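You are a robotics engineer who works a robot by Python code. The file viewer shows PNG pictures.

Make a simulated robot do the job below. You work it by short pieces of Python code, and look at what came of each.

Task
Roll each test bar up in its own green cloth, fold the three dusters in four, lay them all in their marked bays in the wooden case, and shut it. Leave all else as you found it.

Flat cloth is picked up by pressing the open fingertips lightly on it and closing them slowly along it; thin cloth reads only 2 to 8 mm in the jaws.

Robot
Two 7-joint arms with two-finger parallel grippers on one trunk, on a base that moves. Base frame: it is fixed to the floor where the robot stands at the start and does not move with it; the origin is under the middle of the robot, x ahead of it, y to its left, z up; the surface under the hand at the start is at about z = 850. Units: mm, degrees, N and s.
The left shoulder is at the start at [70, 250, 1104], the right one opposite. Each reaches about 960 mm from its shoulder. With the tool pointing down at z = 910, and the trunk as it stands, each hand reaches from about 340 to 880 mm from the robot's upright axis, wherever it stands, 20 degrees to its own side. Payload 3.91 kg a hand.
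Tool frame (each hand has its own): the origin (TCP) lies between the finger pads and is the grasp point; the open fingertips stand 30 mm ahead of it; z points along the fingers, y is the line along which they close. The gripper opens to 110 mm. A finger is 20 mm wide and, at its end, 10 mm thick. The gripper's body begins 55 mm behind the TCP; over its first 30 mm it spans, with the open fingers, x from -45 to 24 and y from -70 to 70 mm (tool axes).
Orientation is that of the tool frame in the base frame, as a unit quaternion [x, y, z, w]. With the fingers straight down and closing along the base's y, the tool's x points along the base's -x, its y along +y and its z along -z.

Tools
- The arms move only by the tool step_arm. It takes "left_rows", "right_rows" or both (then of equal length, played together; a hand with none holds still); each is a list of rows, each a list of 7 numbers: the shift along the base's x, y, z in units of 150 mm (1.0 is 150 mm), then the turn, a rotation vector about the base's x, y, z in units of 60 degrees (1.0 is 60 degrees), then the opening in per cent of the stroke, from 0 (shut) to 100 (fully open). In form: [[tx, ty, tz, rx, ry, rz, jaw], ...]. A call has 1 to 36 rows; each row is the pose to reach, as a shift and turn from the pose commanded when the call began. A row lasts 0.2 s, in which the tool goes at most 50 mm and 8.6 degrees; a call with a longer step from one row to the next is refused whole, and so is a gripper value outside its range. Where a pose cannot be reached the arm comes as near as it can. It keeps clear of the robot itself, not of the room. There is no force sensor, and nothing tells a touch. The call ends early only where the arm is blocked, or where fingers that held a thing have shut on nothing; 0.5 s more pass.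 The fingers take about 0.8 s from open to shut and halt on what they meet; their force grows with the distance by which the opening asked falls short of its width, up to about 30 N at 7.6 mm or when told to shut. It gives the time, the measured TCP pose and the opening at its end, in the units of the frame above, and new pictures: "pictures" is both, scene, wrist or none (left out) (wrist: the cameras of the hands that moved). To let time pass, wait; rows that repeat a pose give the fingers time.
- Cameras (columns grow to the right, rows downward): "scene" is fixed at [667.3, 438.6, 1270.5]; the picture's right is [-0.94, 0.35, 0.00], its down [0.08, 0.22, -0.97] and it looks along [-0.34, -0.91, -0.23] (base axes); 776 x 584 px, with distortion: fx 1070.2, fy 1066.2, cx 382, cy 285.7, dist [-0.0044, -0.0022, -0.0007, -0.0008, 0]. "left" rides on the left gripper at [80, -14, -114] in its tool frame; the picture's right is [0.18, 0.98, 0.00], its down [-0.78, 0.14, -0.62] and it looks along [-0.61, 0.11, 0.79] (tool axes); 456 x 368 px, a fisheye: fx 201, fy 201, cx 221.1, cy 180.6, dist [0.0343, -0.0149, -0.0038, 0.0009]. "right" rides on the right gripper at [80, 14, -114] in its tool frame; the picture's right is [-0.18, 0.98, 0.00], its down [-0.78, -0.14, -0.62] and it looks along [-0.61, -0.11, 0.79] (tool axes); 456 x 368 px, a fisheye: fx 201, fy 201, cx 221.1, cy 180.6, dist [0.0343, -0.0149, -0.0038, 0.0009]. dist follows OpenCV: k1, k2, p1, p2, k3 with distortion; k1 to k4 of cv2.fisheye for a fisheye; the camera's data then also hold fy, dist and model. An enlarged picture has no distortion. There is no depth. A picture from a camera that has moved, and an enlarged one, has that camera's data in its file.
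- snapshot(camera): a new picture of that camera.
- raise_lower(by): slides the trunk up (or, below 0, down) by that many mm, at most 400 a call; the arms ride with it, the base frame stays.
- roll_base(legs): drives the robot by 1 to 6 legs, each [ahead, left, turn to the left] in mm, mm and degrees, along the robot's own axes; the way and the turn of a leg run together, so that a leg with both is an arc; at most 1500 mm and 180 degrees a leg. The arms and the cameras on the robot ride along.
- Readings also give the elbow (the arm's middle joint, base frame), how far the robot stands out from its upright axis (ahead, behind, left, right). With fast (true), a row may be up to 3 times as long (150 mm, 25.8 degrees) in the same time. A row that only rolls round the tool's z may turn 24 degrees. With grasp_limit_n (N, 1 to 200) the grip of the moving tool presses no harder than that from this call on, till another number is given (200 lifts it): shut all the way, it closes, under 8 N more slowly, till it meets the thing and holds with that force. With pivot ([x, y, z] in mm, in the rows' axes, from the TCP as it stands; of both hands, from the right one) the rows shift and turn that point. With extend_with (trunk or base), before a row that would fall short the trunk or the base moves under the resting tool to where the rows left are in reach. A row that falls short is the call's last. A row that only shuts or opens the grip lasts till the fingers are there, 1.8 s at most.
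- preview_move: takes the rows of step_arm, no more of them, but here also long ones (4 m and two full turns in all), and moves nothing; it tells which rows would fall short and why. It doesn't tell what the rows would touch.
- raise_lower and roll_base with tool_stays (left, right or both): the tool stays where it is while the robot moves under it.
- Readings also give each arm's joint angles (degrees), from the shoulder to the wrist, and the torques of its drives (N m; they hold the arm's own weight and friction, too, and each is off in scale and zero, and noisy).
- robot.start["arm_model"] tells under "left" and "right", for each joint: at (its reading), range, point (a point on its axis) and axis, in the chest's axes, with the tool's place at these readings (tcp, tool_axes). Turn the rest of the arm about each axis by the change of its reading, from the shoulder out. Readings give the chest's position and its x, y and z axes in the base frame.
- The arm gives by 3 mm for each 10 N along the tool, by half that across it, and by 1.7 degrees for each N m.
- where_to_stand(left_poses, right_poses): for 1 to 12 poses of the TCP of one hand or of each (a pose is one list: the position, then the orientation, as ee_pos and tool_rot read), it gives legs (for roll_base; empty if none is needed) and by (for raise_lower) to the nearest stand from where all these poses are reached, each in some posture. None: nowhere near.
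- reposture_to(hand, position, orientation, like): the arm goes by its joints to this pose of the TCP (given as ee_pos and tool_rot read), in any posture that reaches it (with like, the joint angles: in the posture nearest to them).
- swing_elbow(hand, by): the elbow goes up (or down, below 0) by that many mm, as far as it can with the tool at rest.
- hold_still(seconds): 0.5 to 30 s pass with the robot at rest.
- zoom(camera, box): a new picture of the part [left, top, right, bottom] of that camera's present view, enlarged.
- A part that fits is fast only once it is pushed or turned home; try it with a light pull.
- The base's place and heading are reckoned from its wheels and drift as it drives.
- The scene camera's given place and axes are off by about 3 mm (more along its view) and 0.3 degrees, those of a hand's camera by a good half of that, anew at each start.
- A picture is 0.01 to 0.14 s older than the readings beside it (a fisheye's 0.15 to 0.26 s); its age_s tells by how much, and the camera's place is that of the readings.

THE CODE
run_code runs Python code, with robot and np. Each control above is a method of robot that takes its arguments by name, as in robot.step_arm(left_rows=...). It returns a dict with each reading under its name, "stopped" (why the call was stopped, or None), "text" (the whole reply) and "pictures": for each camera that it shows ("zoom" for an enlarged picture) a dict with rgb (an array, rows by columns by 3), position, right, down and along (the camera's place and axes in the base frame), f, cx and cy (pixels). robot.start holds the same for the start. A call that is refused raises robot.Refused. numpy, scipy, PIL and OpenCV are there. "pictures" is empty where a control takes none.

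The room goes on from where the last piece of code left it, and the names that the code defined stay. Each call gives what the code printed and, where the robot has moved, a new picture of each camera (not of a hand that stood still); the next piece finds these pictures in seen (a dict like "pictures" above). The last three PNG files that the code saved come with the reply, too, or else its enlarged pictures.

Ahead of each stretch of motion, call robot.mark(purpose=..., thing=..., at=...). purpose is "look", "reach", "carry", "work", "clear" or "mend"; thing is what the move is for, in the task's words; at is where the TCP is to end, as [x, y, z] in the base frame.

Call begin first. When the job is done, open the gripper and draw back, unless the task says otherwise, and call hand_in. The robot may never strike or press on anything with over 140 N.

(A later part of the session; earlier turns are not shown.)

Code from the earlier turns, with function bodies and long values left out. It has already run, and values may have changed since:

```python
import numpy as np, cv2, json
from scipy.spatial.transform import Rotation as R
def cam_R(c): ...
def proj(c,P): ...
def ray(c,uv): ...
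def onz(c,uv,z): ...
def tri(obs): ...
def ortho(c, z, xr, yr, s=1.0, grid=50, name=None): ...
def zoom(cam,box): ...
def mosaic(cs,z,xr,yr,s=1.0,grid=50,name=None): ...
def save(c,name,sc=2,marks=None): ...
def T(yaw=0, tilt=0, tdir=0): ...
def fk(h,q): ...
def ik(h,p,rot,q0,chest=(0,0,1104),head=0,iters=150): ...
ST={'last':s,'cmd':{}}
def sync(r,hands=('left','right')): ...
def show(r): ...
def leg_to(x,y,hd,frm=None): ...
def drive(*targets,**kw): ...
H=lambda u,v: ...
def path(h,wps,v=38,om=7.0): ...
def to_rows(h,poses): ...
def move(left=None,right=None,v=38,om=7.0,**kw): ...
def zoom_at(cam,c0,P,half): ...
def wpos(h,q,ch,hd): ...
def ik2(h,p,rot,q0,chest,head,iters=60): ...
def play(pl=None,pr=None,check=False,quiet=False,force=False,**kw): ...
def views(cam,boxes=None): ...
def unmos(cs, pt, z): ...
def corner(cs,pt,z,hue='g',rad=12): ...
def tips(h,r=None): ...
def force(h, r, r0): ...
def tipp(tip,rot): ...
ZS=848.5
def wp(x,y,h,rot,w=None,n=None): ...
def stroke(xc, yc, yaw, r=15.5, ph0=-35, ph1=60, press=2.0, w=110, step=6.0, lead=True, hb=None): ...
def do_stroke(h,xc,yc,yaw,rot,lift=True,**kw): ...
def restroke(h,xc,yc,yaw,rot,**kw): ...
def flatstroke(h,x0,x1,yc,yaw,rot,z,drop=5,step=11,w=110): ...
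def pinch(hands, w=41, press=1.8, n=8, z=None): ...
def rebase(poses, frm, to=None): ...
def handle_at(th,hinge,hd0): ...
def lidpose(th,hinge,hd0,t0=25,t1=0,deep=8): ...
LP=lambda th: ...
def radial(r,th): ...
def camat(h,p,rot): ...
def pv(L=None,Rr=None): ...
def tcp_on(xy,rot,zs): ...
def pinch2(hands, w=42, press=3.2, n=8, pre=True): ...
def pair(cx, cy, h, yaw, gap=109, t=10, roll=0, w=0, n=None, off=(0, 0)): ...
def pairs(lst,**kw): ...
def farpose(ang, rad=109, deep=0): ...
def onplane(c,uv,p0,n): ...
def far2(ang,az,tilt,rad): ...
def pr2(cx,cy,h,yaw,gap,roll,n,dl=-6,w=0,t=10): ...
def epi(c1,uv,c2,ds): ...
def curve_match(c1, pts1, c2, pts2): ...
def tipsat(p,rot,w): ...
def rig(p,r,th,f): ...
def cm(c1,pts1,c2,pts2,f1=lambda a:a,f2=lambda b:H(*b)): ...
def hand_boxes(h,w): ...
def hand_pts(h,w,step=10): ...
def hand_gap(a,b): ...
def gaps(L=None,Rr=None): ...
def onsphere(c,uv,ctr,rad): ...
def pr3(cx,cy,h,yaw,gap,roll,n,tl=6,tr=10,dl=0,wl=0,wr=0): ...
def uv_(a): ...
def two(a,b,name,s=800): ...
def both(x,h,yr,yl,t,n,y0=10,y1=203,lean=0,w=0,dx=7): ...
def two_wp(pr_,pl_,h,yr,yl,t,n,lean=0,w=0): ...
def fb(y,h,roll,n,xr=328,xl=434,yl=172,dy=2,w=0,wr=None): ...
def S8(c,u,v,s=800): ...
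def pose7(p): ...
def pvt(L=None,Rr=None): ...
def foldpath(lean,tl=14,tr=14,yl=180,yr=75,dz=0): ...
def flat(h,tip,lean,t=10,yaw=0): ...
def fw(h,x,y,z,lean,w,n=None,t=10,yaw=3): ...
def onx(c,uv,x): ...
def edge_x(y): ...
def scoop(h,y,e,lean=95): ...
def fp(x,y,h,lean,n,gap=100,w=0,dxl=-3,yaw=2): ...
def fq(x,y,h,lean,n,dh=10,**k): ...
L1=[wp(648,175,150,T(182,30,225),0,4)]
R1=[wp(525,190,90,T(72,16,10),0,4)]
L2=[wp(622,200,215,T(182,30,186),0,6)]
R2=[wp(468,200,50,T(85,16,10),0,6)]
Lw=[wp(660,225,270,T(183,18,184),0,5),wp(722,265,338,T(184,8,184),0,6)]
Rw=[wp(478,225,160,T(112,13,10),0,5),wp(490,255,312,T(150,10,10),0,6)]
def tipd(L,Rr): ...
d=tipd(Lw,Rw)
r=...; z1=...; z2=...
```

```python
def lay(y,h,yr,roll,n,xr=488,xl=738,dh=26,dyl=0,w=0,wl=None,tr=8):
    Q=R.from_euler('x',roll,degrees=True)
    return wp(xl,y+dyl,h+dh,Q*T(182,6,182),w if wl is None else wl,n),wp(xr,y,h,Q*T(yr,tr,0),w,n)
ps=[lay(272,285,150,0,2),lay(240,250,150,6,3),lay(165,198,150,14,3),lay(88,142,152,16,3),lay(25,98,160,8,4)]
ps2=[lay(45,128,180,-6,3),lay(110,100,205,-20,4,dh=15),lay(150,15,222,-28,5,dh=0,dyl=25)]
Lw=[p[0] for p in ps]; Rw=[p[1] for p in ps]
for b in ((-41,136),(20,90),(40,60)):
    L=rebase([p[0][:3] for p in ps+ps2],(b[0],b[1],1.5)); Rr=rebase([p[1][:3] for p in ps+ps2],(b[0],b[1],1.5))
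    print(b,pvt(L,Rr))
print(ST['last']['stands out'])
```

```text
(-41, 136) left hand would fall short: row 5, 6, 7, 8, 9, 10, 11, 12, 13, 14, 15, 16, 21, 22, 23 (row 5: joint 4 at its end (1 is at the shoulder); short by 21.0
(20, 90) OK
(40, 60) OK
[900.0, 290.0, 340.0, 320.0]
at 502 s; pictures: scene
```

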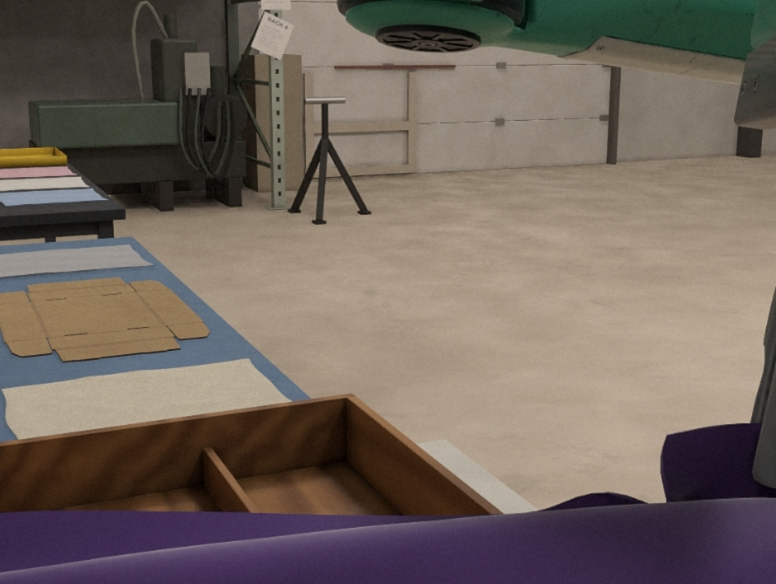

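```python
robot.mark(purpose='work',thing='purple duster',at=[float(v) for v in Rw[-1][0]])
r=drive((25,85,1.5),tool_stays='both')
print(max(tipd(Lw,Rw)),min(gaps(Lw,Rw)))
r=move(Lw,Rw)
VL=views('left',[[0,0,456,200],[40,40,220,220]]); VR=views('right',[[0,0,456,200],[40,40,240,240]])
a=mosaic(VL,850,(400,820),(-40,300),2.2,20,'a.png'); b=mosaic(VR,850,(400,820),(-40,300),2.2,20,'b.png')
```

```text
t 504.8 stopped None base [25.2, 77.9, 1.8] chest z 1263.2
  left [728.8, 265.1, 1215.0] err [0. 0. 0.] rot err 0.0 w 1.7 q [100, 22, -85, 62, 100, -108, -136] elb [456, 478, 1330]
  right [488.7, 253.8, 1190.0] err [0. 0. 0.] rot err 0.0 w 2.5 q [98, -3, -80, 95, 88, -99, -51] elb [495, -116, 1320]
251 134
t 508.3 stopped None base [25.2, 77.9, 1.8] chest z 1264.0
  left [738.9, 18.7, 1001.8] err [-2.2 -2.3 -0.3] rot err 0.6 w 1.7 q [84, -13, -92, 32, 86, -95, -134] elb [475, 233, 1226]
  right [487.4, 19.0, 977.3] err [ 3.6 -1.9  1.4] rot err 0.8 w 2.5 q [78, 36, -94, 124, 66, -79, -68] elb [436, -376, 1192]
at 508 s; pictures: scene, right, left, a.png, b.png
```

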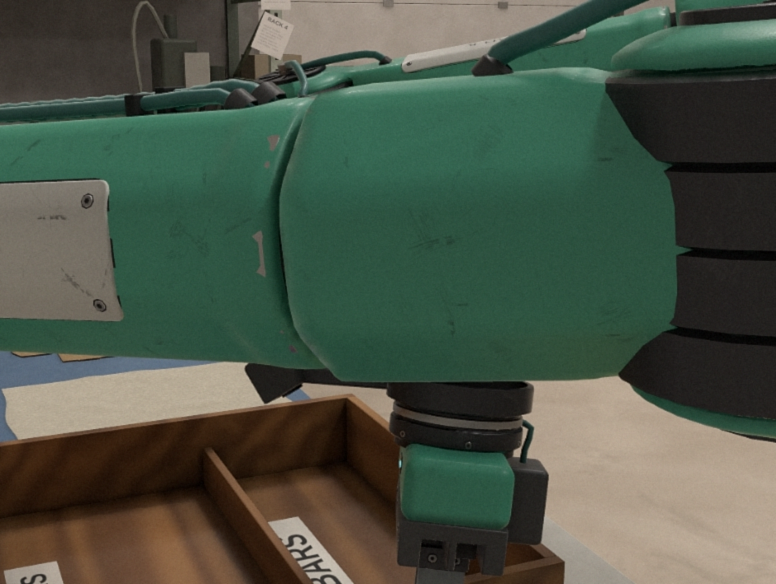

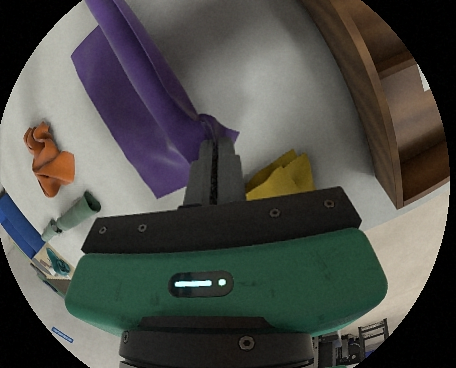

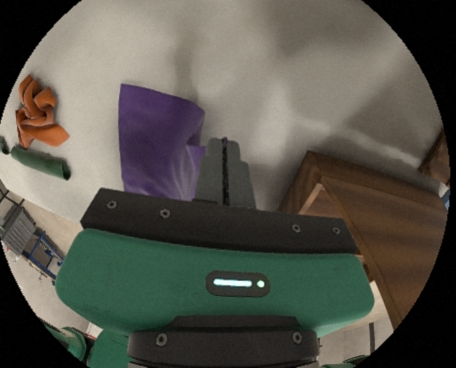

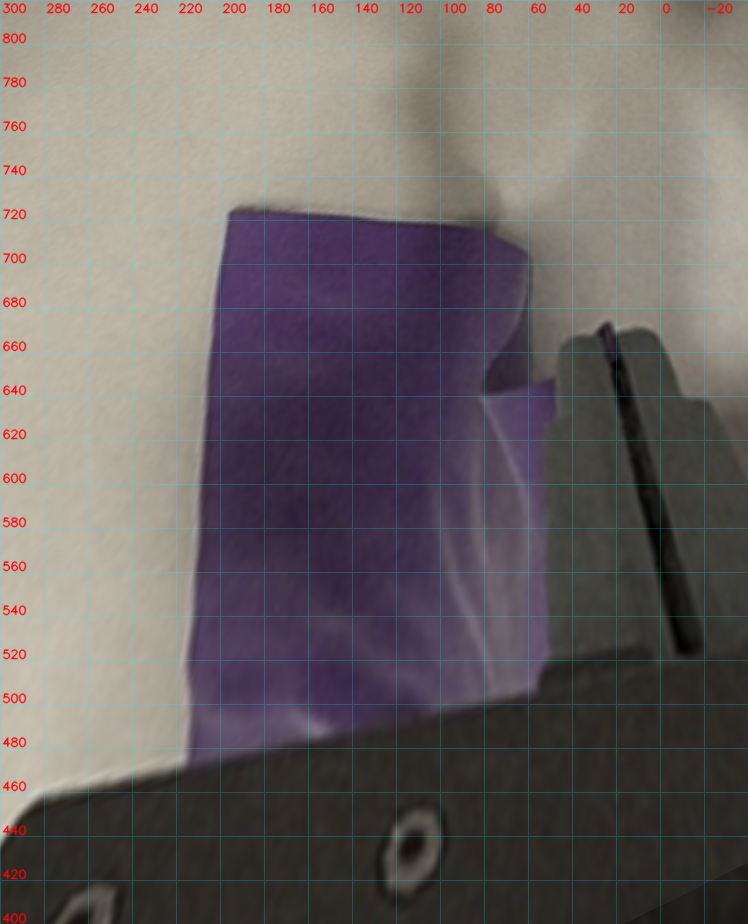

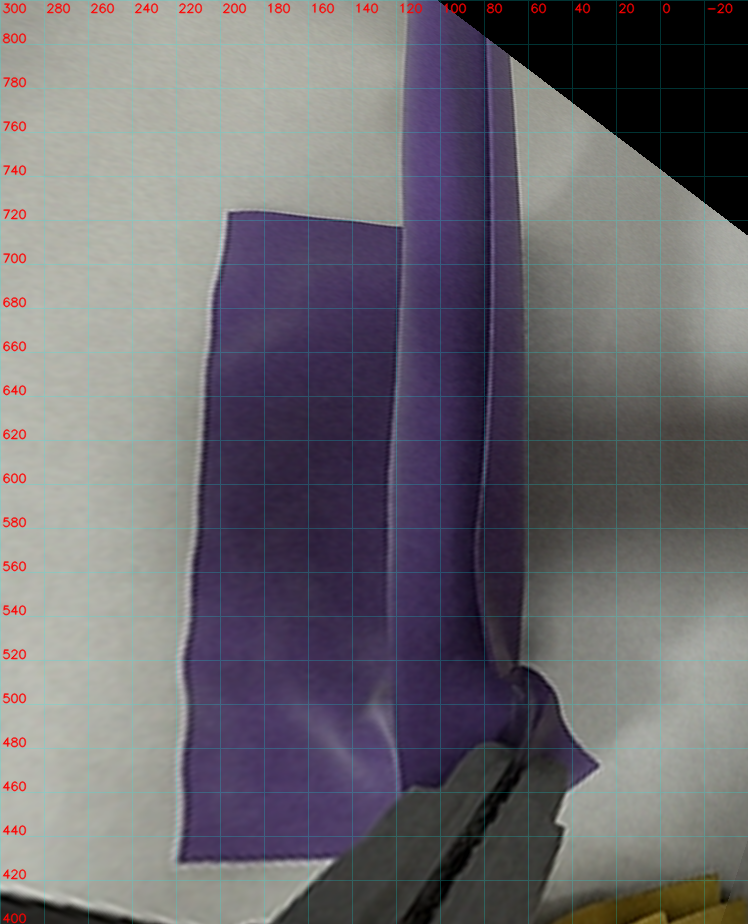

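```python
Lw=[wp(722,45,152,T(181,8,235),0,3),wp(714,105,122,T(180,18,262),0,4),wp(711,156,62,T(180,28,268),0,4)]
Rw=[wp(486,56,120,T(178,10,-20),0,3),wp(478,112,96,T(202,18,-40),0,4),wp(475,154,54,T(222,27,-48),0,4)]
print(tipd(Lw,Rw),min(gaps(Lw,Rw)))
robot.mark(purpose='work',thing='purple duster',at=[465.,182.,888.])
r=move(Lw,Rw)
VL=views('left',[[0,0,456,200],[120,40,320,240]]); VR=views('right',[[0,0,456,200],[120,40,320,240]])
a=mosaic(VL,850,(400,820),(-40,300),2.2,20,'a.png'); b=mosaic(VR,850,(400,820),(-40,300),2.2,20,'b.png'); two(VL[2],VR[2],'c.png')
```

```text
[248, 242, 238, 237, 237, 238, 238, 237, 237, 236, 236] 113
t 511.1 stopped None base [25.2, 77.9, 1.7] chest z 1262.8
  left [710.5, 169.2, 937.1] err [-1.  -0.9  0.1] rot err 0.2 w 1.7 q [70, 26, -80, 73, 94, -67, -141] elb [431, 501, 1141]
  right [466.6, 163.8, 930.0] err [ 0.7 -0.3  0.8] rot err 0.1 w 2.5 q [85, -4, -110, 101, 70, -97, -112] elb [497, -112, 1220]
at 511 s; pictures: scene, right, left, a.png, b.png, c.png
```

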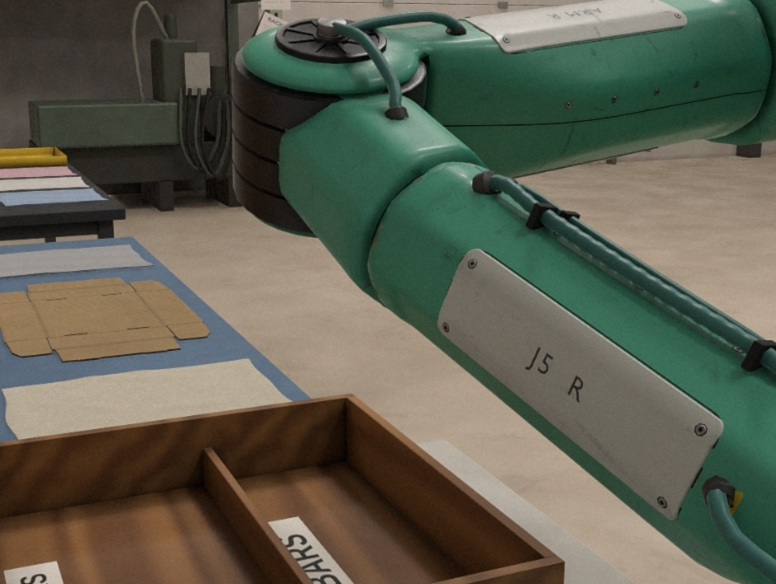

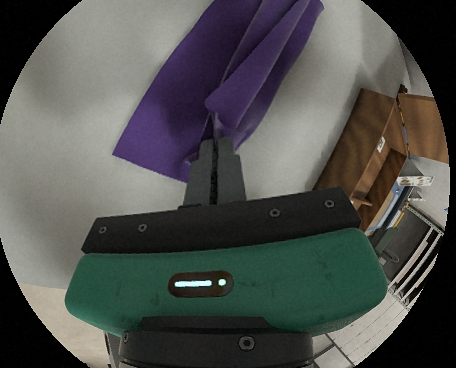

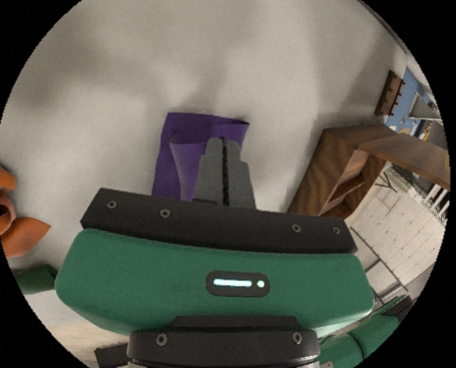

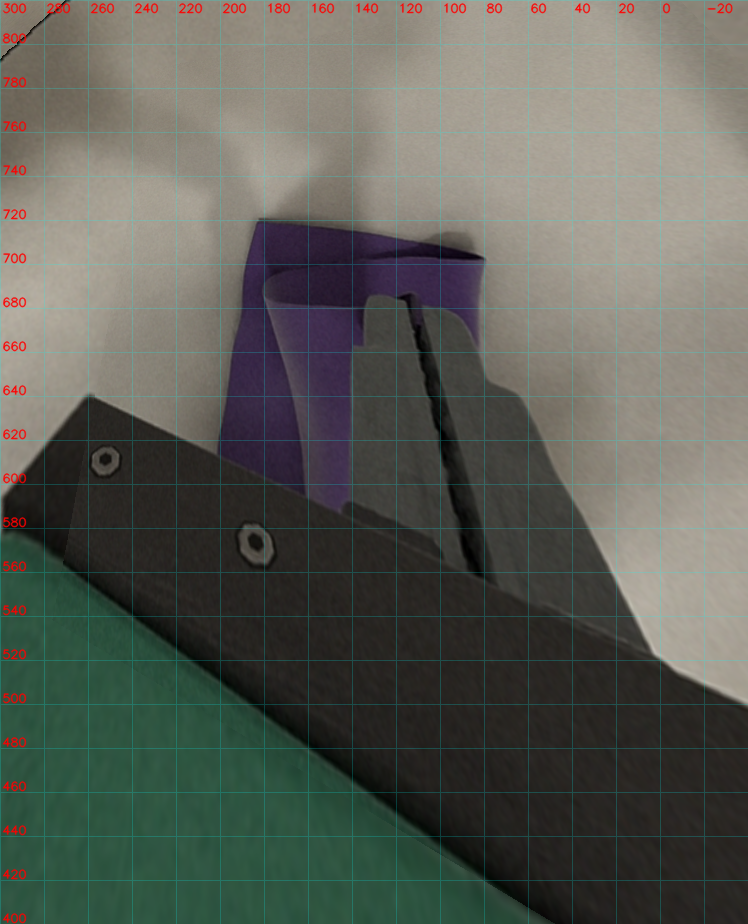

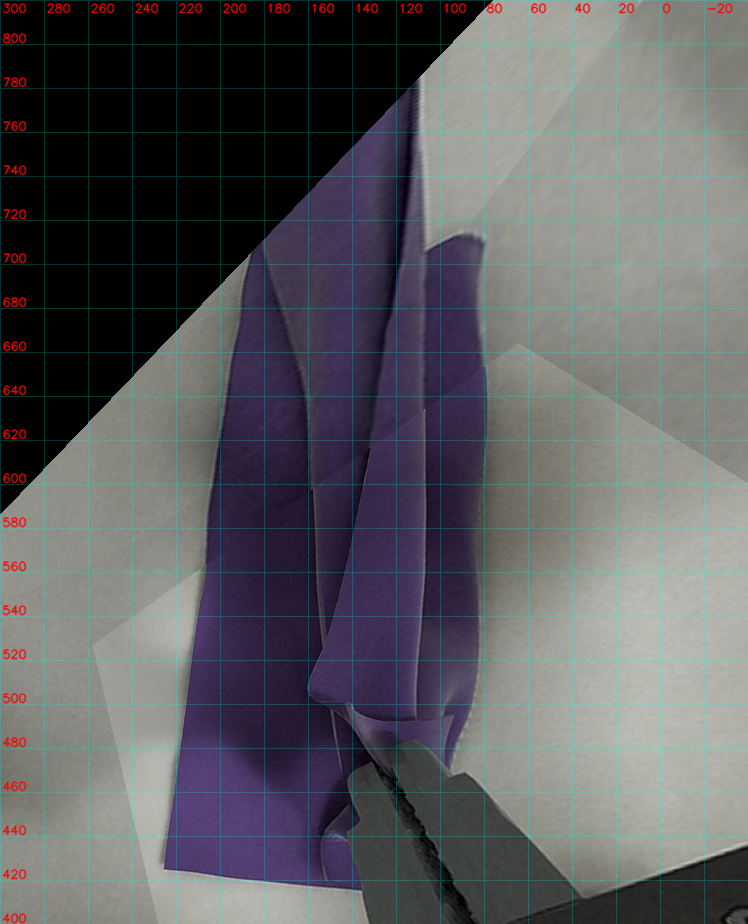

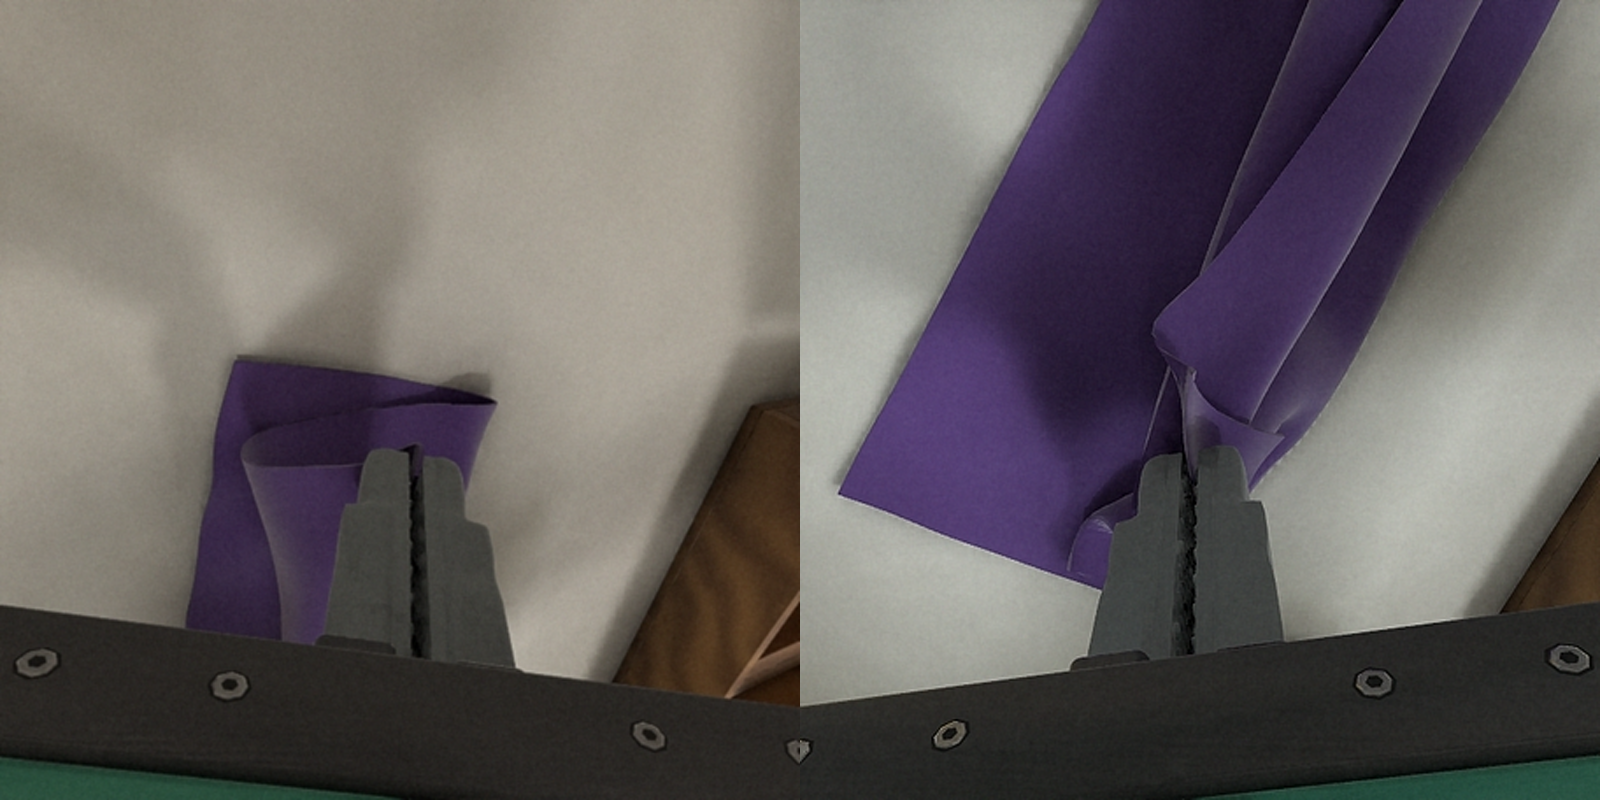

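```python
VL=views('left'); VR=views('right')
two(VL[0],VR[0],'a.png')
mosaic(VL,ZS+2,(380,800),(-60,320),2,50,'b.png')
mosaic(VR,ZS+2,(380,800),(-60,320),2,50,'c.png')
```

```text
at 511 s; pictures: a.png, b.png, c.png
```

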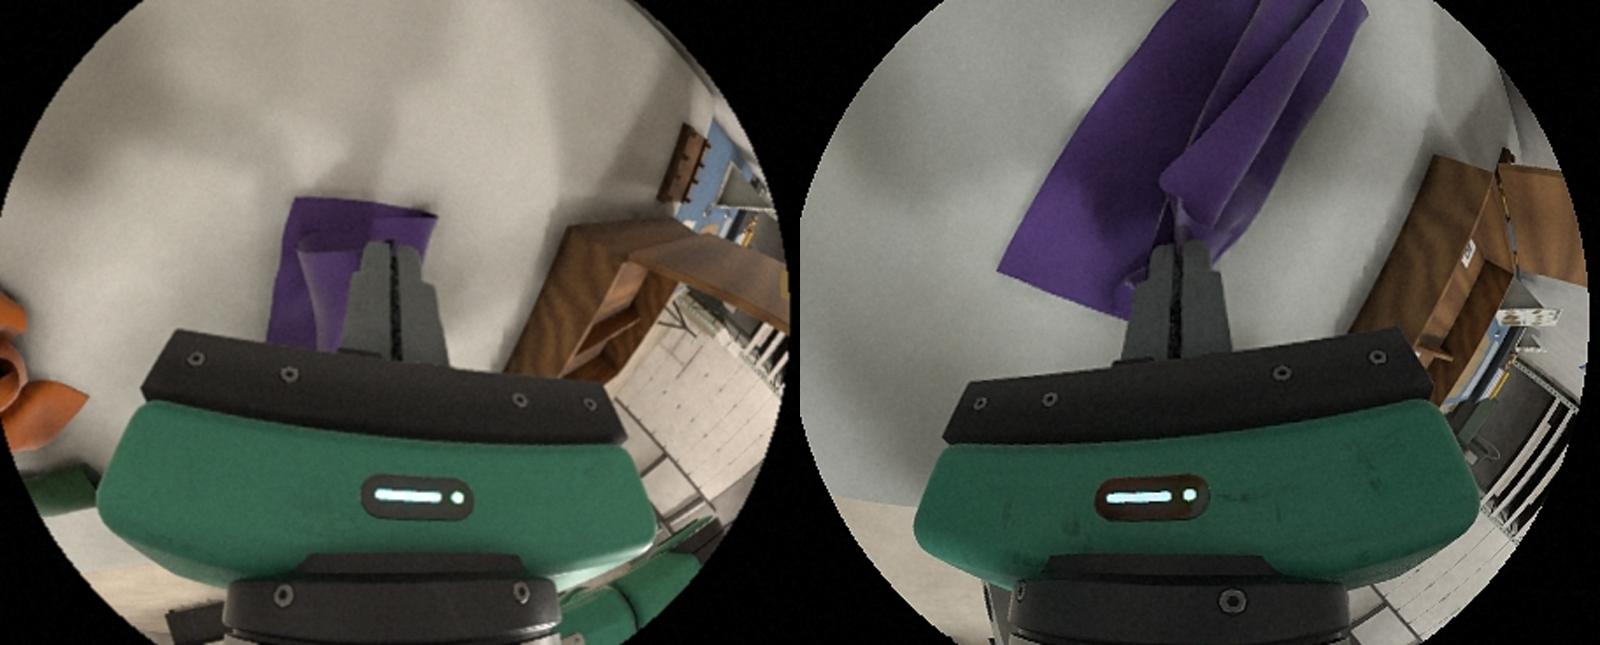

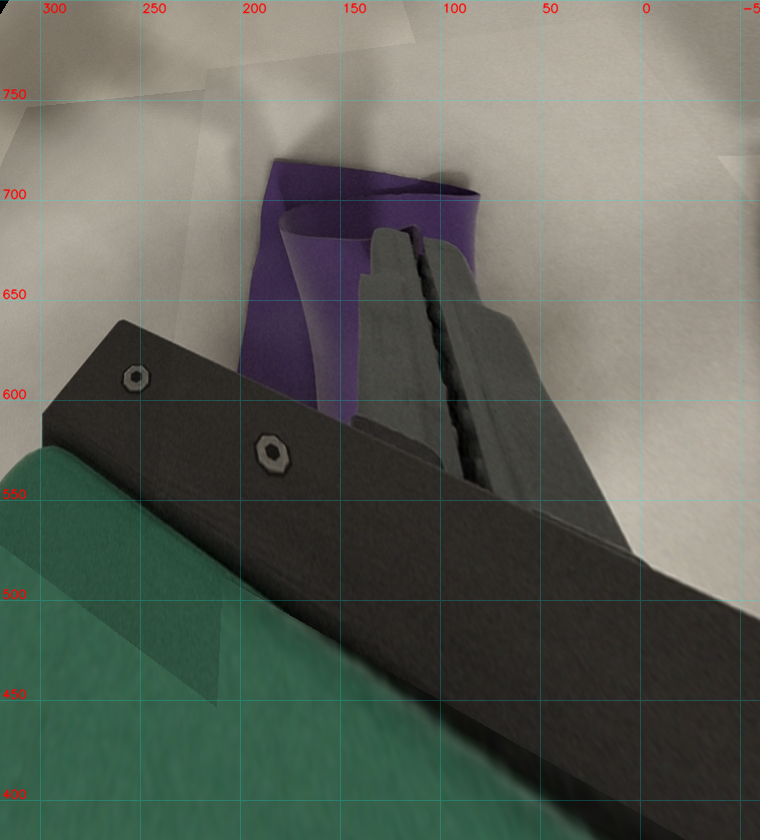

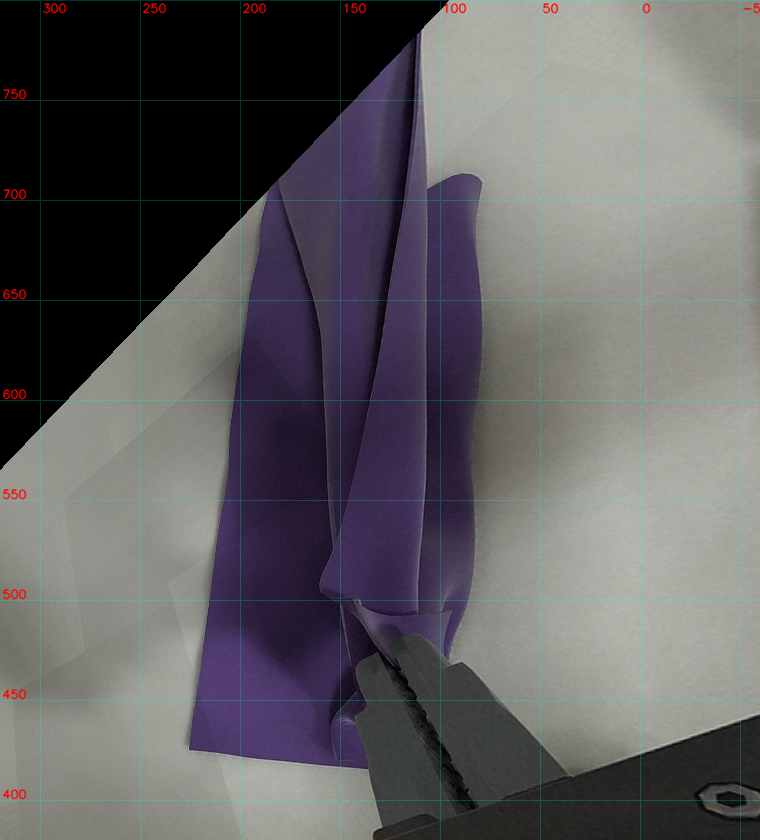

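```python
L=[wp(702,122,115,T(180,15,268),0,3),wp(692,66,160,T(178,4,268),0,3),wp(684,14,150,T(174,0,268),0,3)]
Rr=[wp(470,128,84,T(222,18,-48),0,3),wp(464,92,108,T(222,10,-48),0,3),wp(456,56,104,T(220,6,-48),0,3)]
print(tipd(L,Rr),gaps(L,Rr),pvt(L,Rr))
if min(gaps(L,Rr))>10 and pvt(L,Rr)=='OK' and max(tipd(L,Rr))<=241:
    robot.mark(purpose='work',thing='purple duster',at=list(L[-1][0]))
    move(L,Rr)
    VL=views('left'); VR=views('right')
    two(VL[0],VR[0],'a.png')
    mosaic(VL,ZS+2,(380,800),(-60,320),2,50,'b.png')
    mosaic(VR,ZS+2,(380,800),(-60,320),2,50,'c.png')
```

```text
[235, 235, 234, 234, 235, 235, 235, 236, 236] [129, 123, 119, 116, 115, 115, 114, 114, 114] OK
t 513.4 stopped None base [25.2, 77.9, 1.8] chest z 1260.5
  left [682.9, 12.0, 1028.0] err [-1.1 -2.  -0.5] rot err 0.2 w 1.7 q [87, 1, -91, 65, 87, -88, -124] elb [488, 331, 1238]
  right [453.4, 56.8, 982.5] err [-0.5 -1.5  0.2] rot err 0.2 w 2.5 q [87, 22, -101, 120, 78, -86, -119] elb [483, -290, 1236]
at 514 s; pictures: scene, right, left, a.png, b.png, c.png
```

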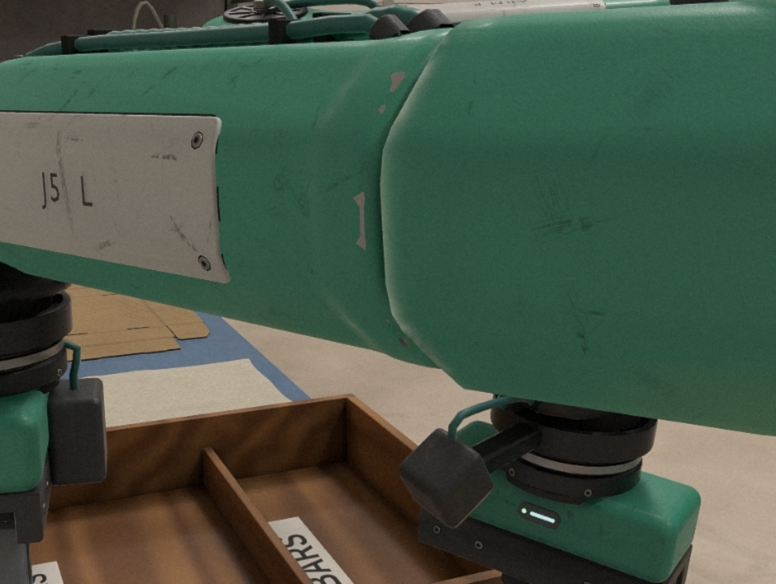

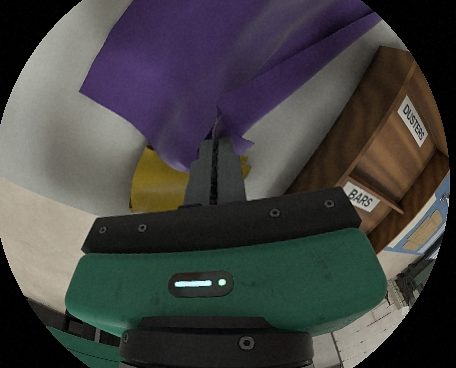

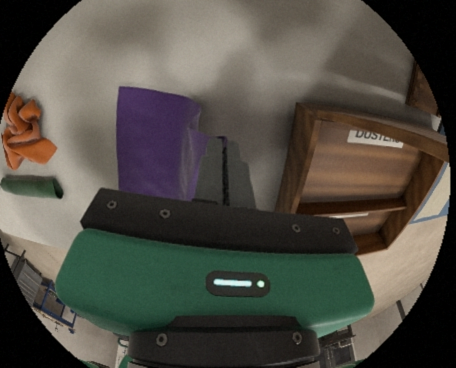

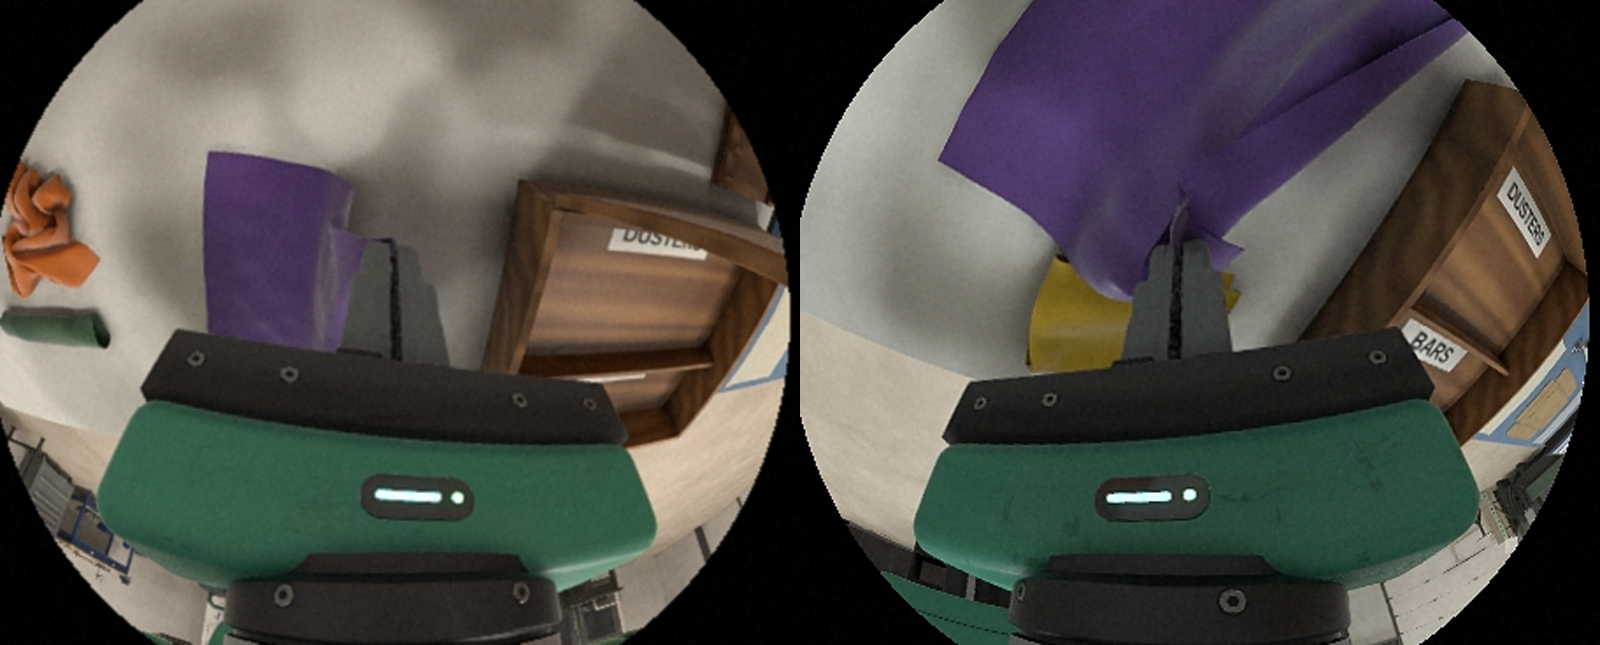

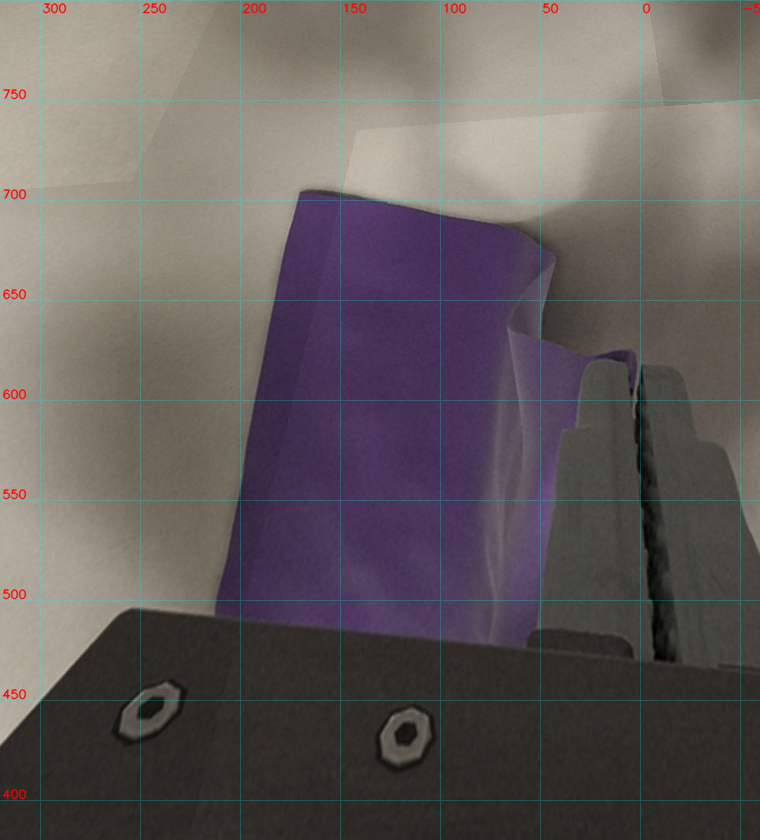

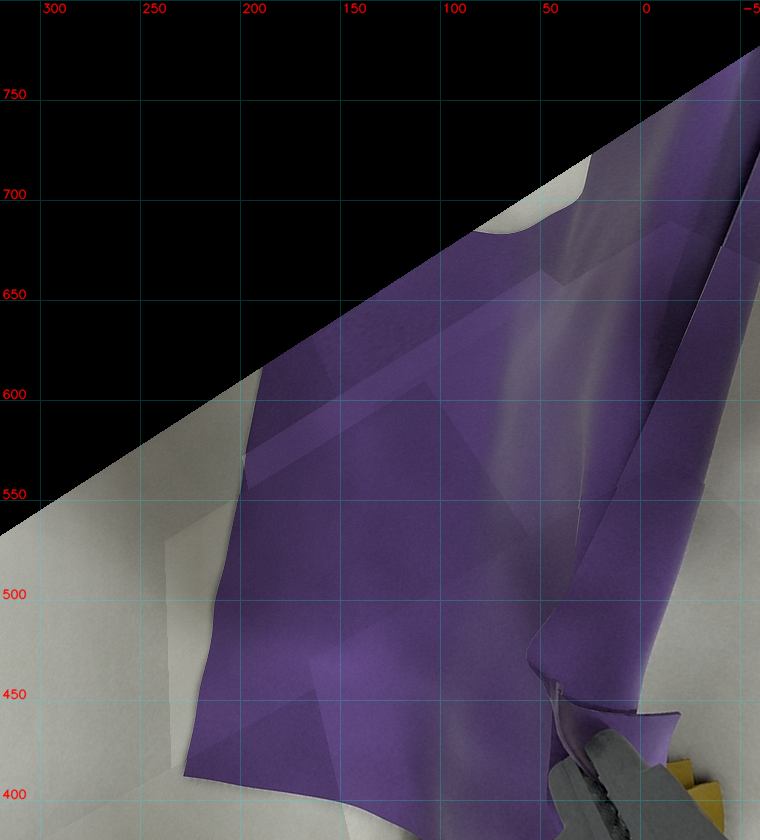

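```python
c=VL[0]
for p in [(705,170),(688,65),(670,43),(635,66),(622,25),(625,3)]:
    uv=proj(c,[[p[0],p[1],ZS+2]]); print(p,onx(c,uv,686 if p[0]<700 else 705).round(0)-[0,0,ZS])
a=zoom('left',[160,70,260,170]); b=zoom('right',[150,80,280,210]); two(a,b,'a.png')
mosaic(VR,ZS+2,(250,650),(-100,300),2,50,'c.png')
```

```text
(705, 170) [705.  170.    1.5]
(688, 65) [686.   66.   -5.5]
(670, 43) [686.   39.   52.5]
(635, 66) [686.   47.  118.5]
(622, 25) [686.   22.  134.5]
(625, 3) [686.   10.  131.5]
at 514 s; pictures: a.png, c.png
```

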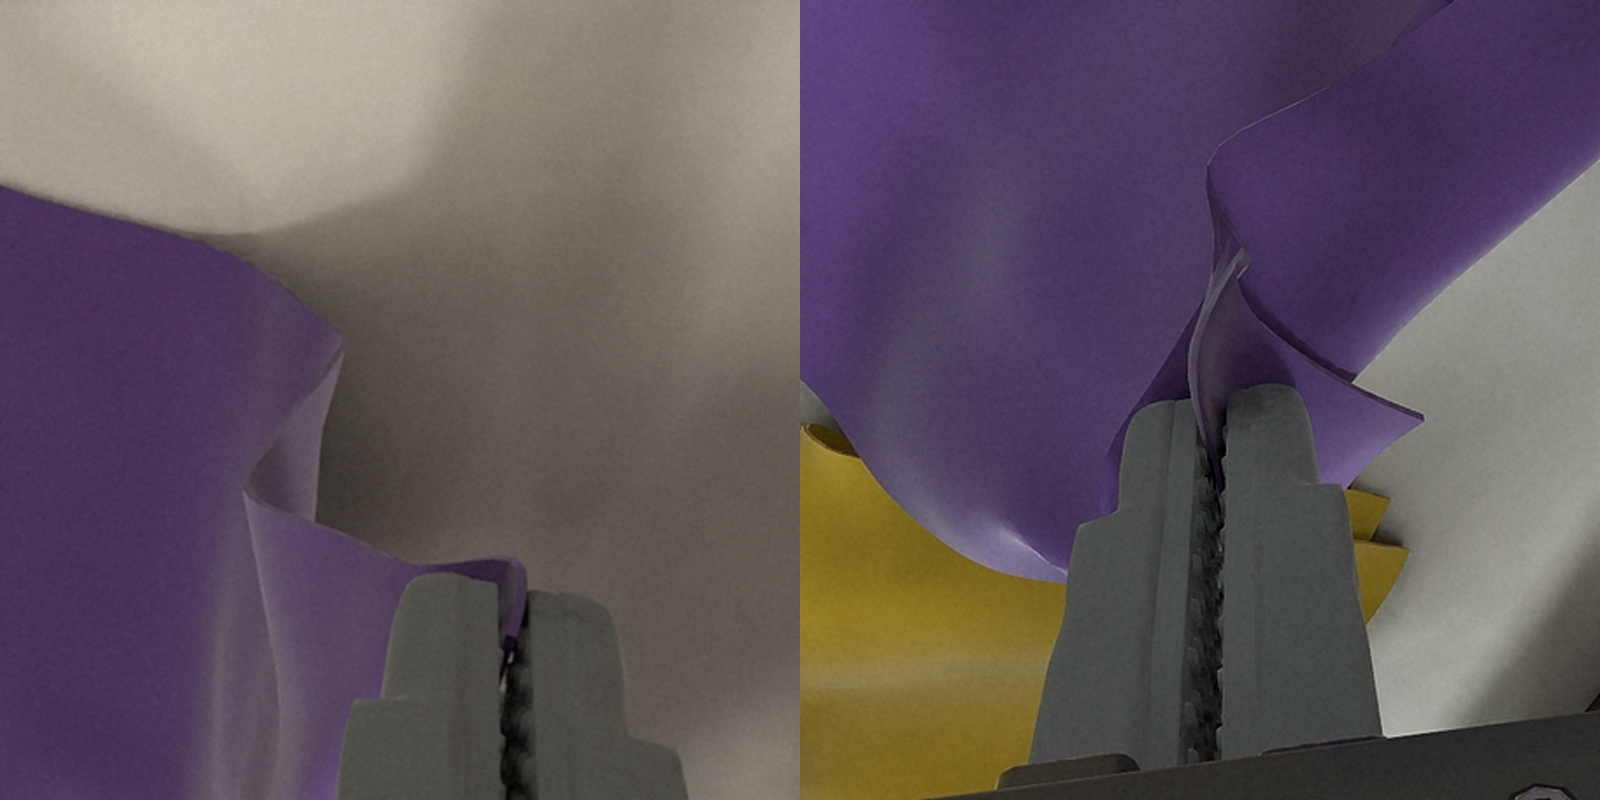

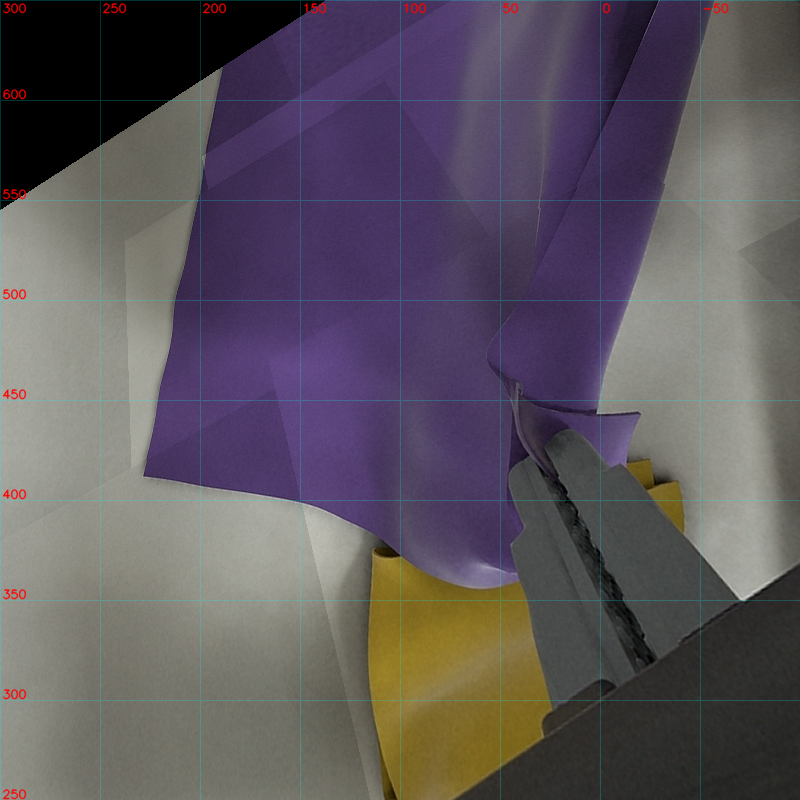

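```python
L=[wp(676,-10,128,T(170,0,260),0,2),wp(679,42,127,T(170,6,260),0,3),wp(684,85,111,T(170,14,260),0,2),wp(688,121,78,T(170,22,260),0,2),wp(689,143,42,T(170,28,260),0,2)]
Rr=[wp(448,48,96,T(218,4,-52),0,2),wp(447,88,95,T(218,8,-52),0,3),wp(449,120,83,T(218,14,-52),0,2),wp(451,148,60,T(218,20,-52),0,2),wp(452,165,36,T(218,24,-52),0,2)]
print(tipd(L,Rr),gaps(L,Rr),pvt(L,Rr))
if min(gaps(L,Rr))>10 and pvt(L,Rr)=='OK' and max(tipd(L,Rr))<=241:
    robot.mark(purpose='work',thing='purple duster',at=list(L[-1][0]))
    move(L,Rr)
    VL=views('left'); VR=views('right')
    two(VL[0],VR[0],'a.png')
    mosaic(VL,ZS+2,(380,800),(-60,320),2,50,'b.png')
    mosaic(VR,ZS+2,(330,750),(-60,320),2,50,'c.png')
```

```text
[236, 237, 238, 239, 239, 239, 239, 239, 239, 238, 238] [116, 115, 117, 117, 117, 119, 122, 127, 131, 135, 137] OK
t 516.6 stopped None base [25.2, 77.9, 1.7] chest z 1264.0
  left [689.7, 156.8, 916.8] err [-1.7 -0.1 -0.2] rot err 0.4 w 1.7 q [69, 25, -82, 73, 96, -68, -150] elb [432, 493, 1135]
  right [444.5, 174.3, 912.0] err [ 0.  -0.3  0.1] rot err 0.3 w 2.5 q [82, -5, -110, 100, 71, -95, -108] elb [493, -104, 1203]
at 517 s; pictures: scene, right, left, a.png, b.png, c.png
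```

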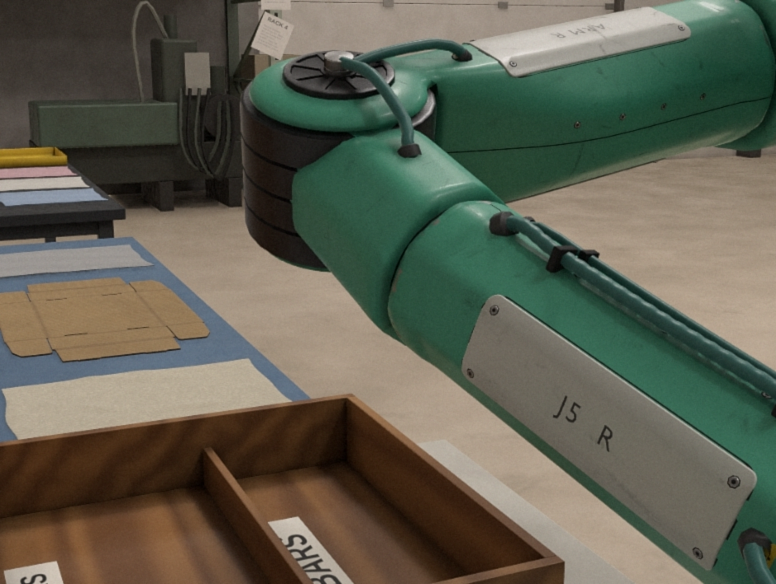

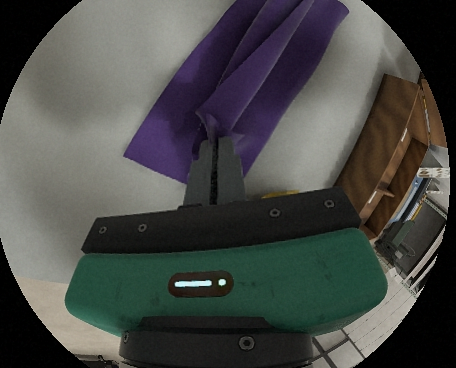

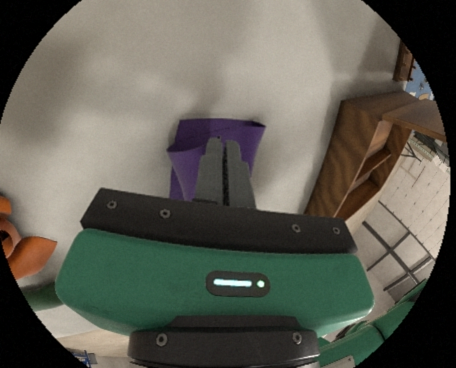

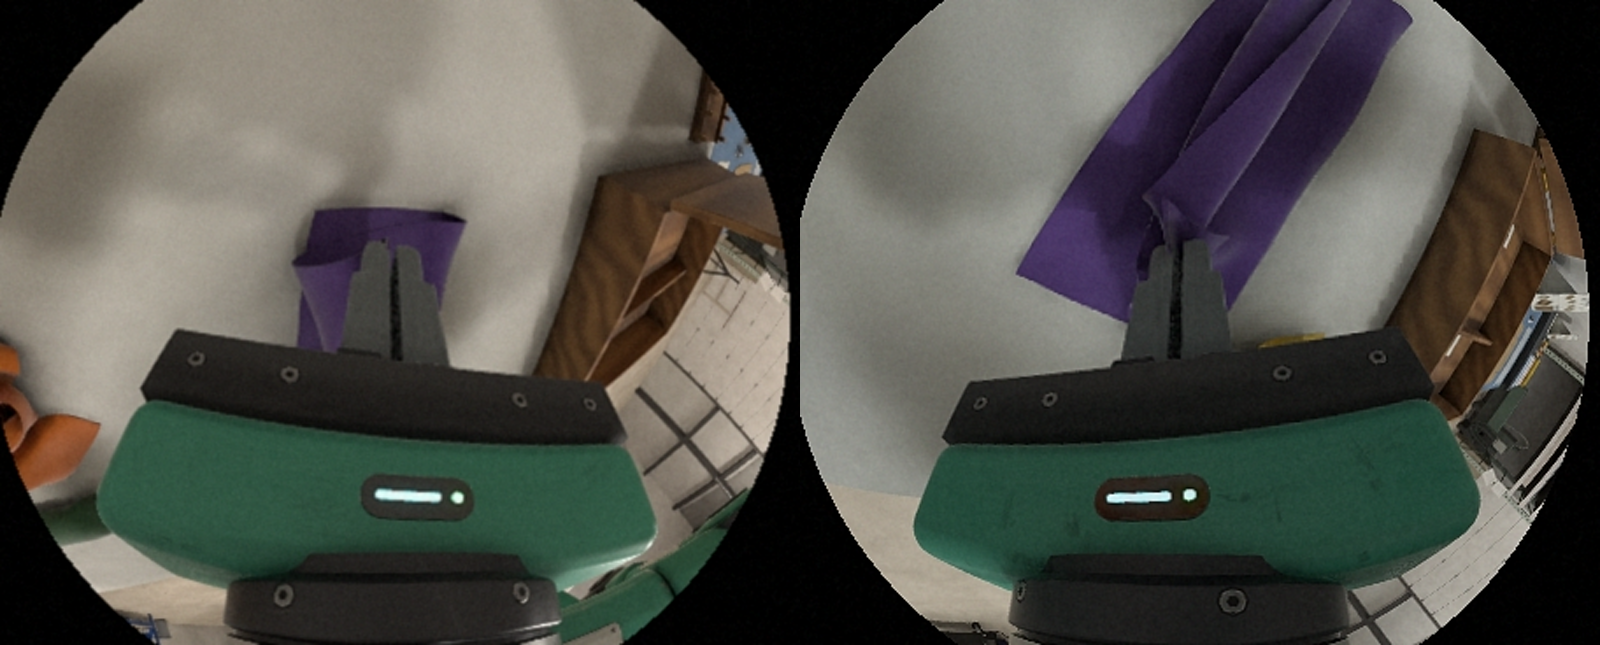

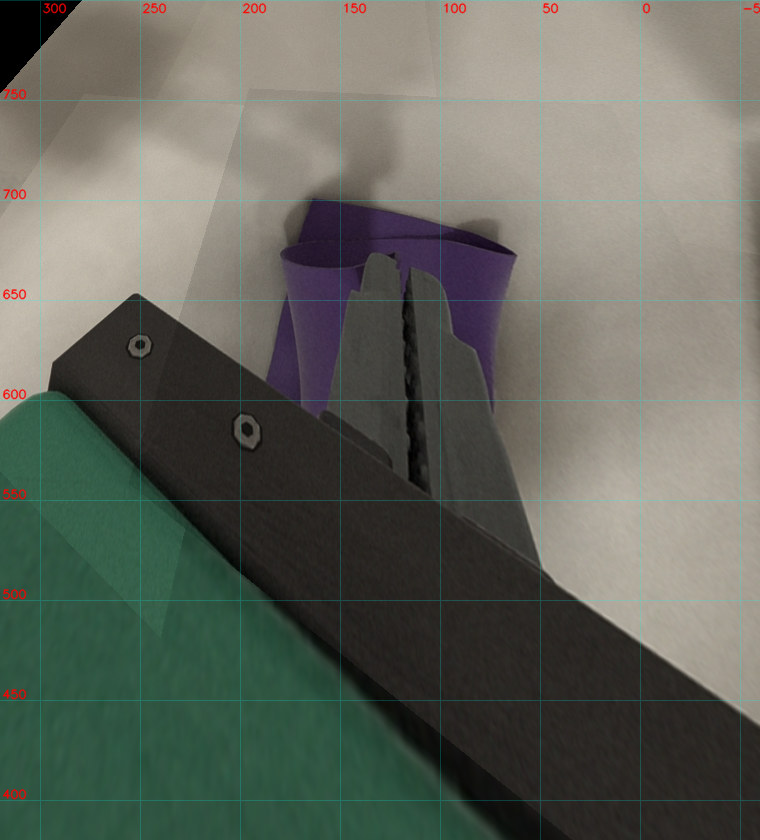

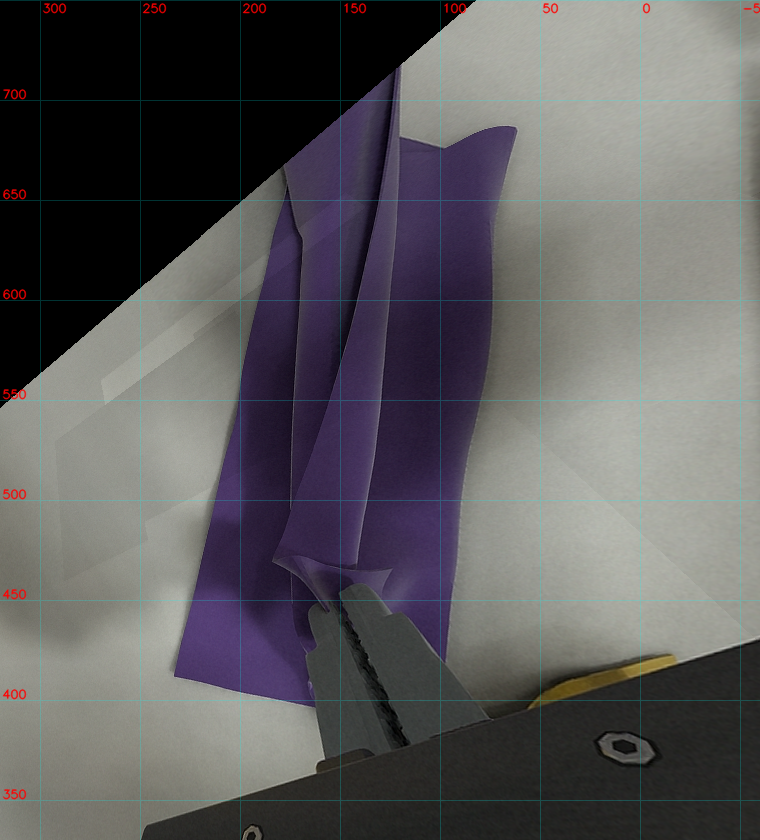

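```python
cF=np.array([700.,164]); cN=np.array([412.,233]); hd=-13.5; uu=uv_(hd); vv=uv_(hd+90)
def PL(s,h,t,n,w=0,a=14): p=cF-a*uu-s*vv; return wp(p[0],p[1],h,T(180+hd,abs(t),270+hd if t>=0 else 90+hd),w,n)
def PR(s,h,t,n,w=0,a=47): p=cN+a*uu-s*vv; return wp(p[0],p[1],h,T(228+hd,abs(t),-42+hd if t>=0 else 138+hd),w,n)
L=[PL(55,105,16,2),PL(115,160,2,3),PL(170,140,-12,2),PL(215,92,-24,2)]
Rr=[PR(85,75,16,2,a=50),PR(122,108,6,3,a=52),PR(165,98,0,2,a=50),PR(195,66,-8,2,a=49)]
print(tipd(L,Rr),gaps(L,Rr),pvt(L,Rr))
if min(gaps(L,Rr))>10 and pvt(L,Rr)=='OK' and max(tipd(L,Rr))<=241:
    robot.mark(purpose='work',thing='purple duster',at=list(L[-1][0]))
    move(L,Rr)
    VL=views('left'); VR=views('right')
    two(VL[0],VR[0],'a.png')
    mosaic(VL,ZS+2,(380,800),(-100,280),2,50,'b.png')
    mosaic(VR,ZS+2,(300,720),(-100,280),2,50,'c.png')
```

```text
[237, 236, 236, 236, 236, 236, 236, 235, 235] [129, 118, 112, 108, 105, 106, 108, 108, 102] OK
t 518.9 stopped None base [25.2, 77.9, 1.8] chest z 1264.3
  left [632.8, -55.4, 968.0] err [-0.5 -1.7  0.1] rot err 0.2 w 1.7 q [84, -18, -104, 53, 79, -98, -123] elb [465, 203, 1224]
  right [416.2, 26.8, 944.3] err [-0.3 -1.7  0.1] rot err 0.2 w 2.5 q [77, 33, -99, 125, 75, -76, -119] elb [444, -359, 1186]
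at 519 s; pictures: scene, right, left, a.png, b.png, c.png
```

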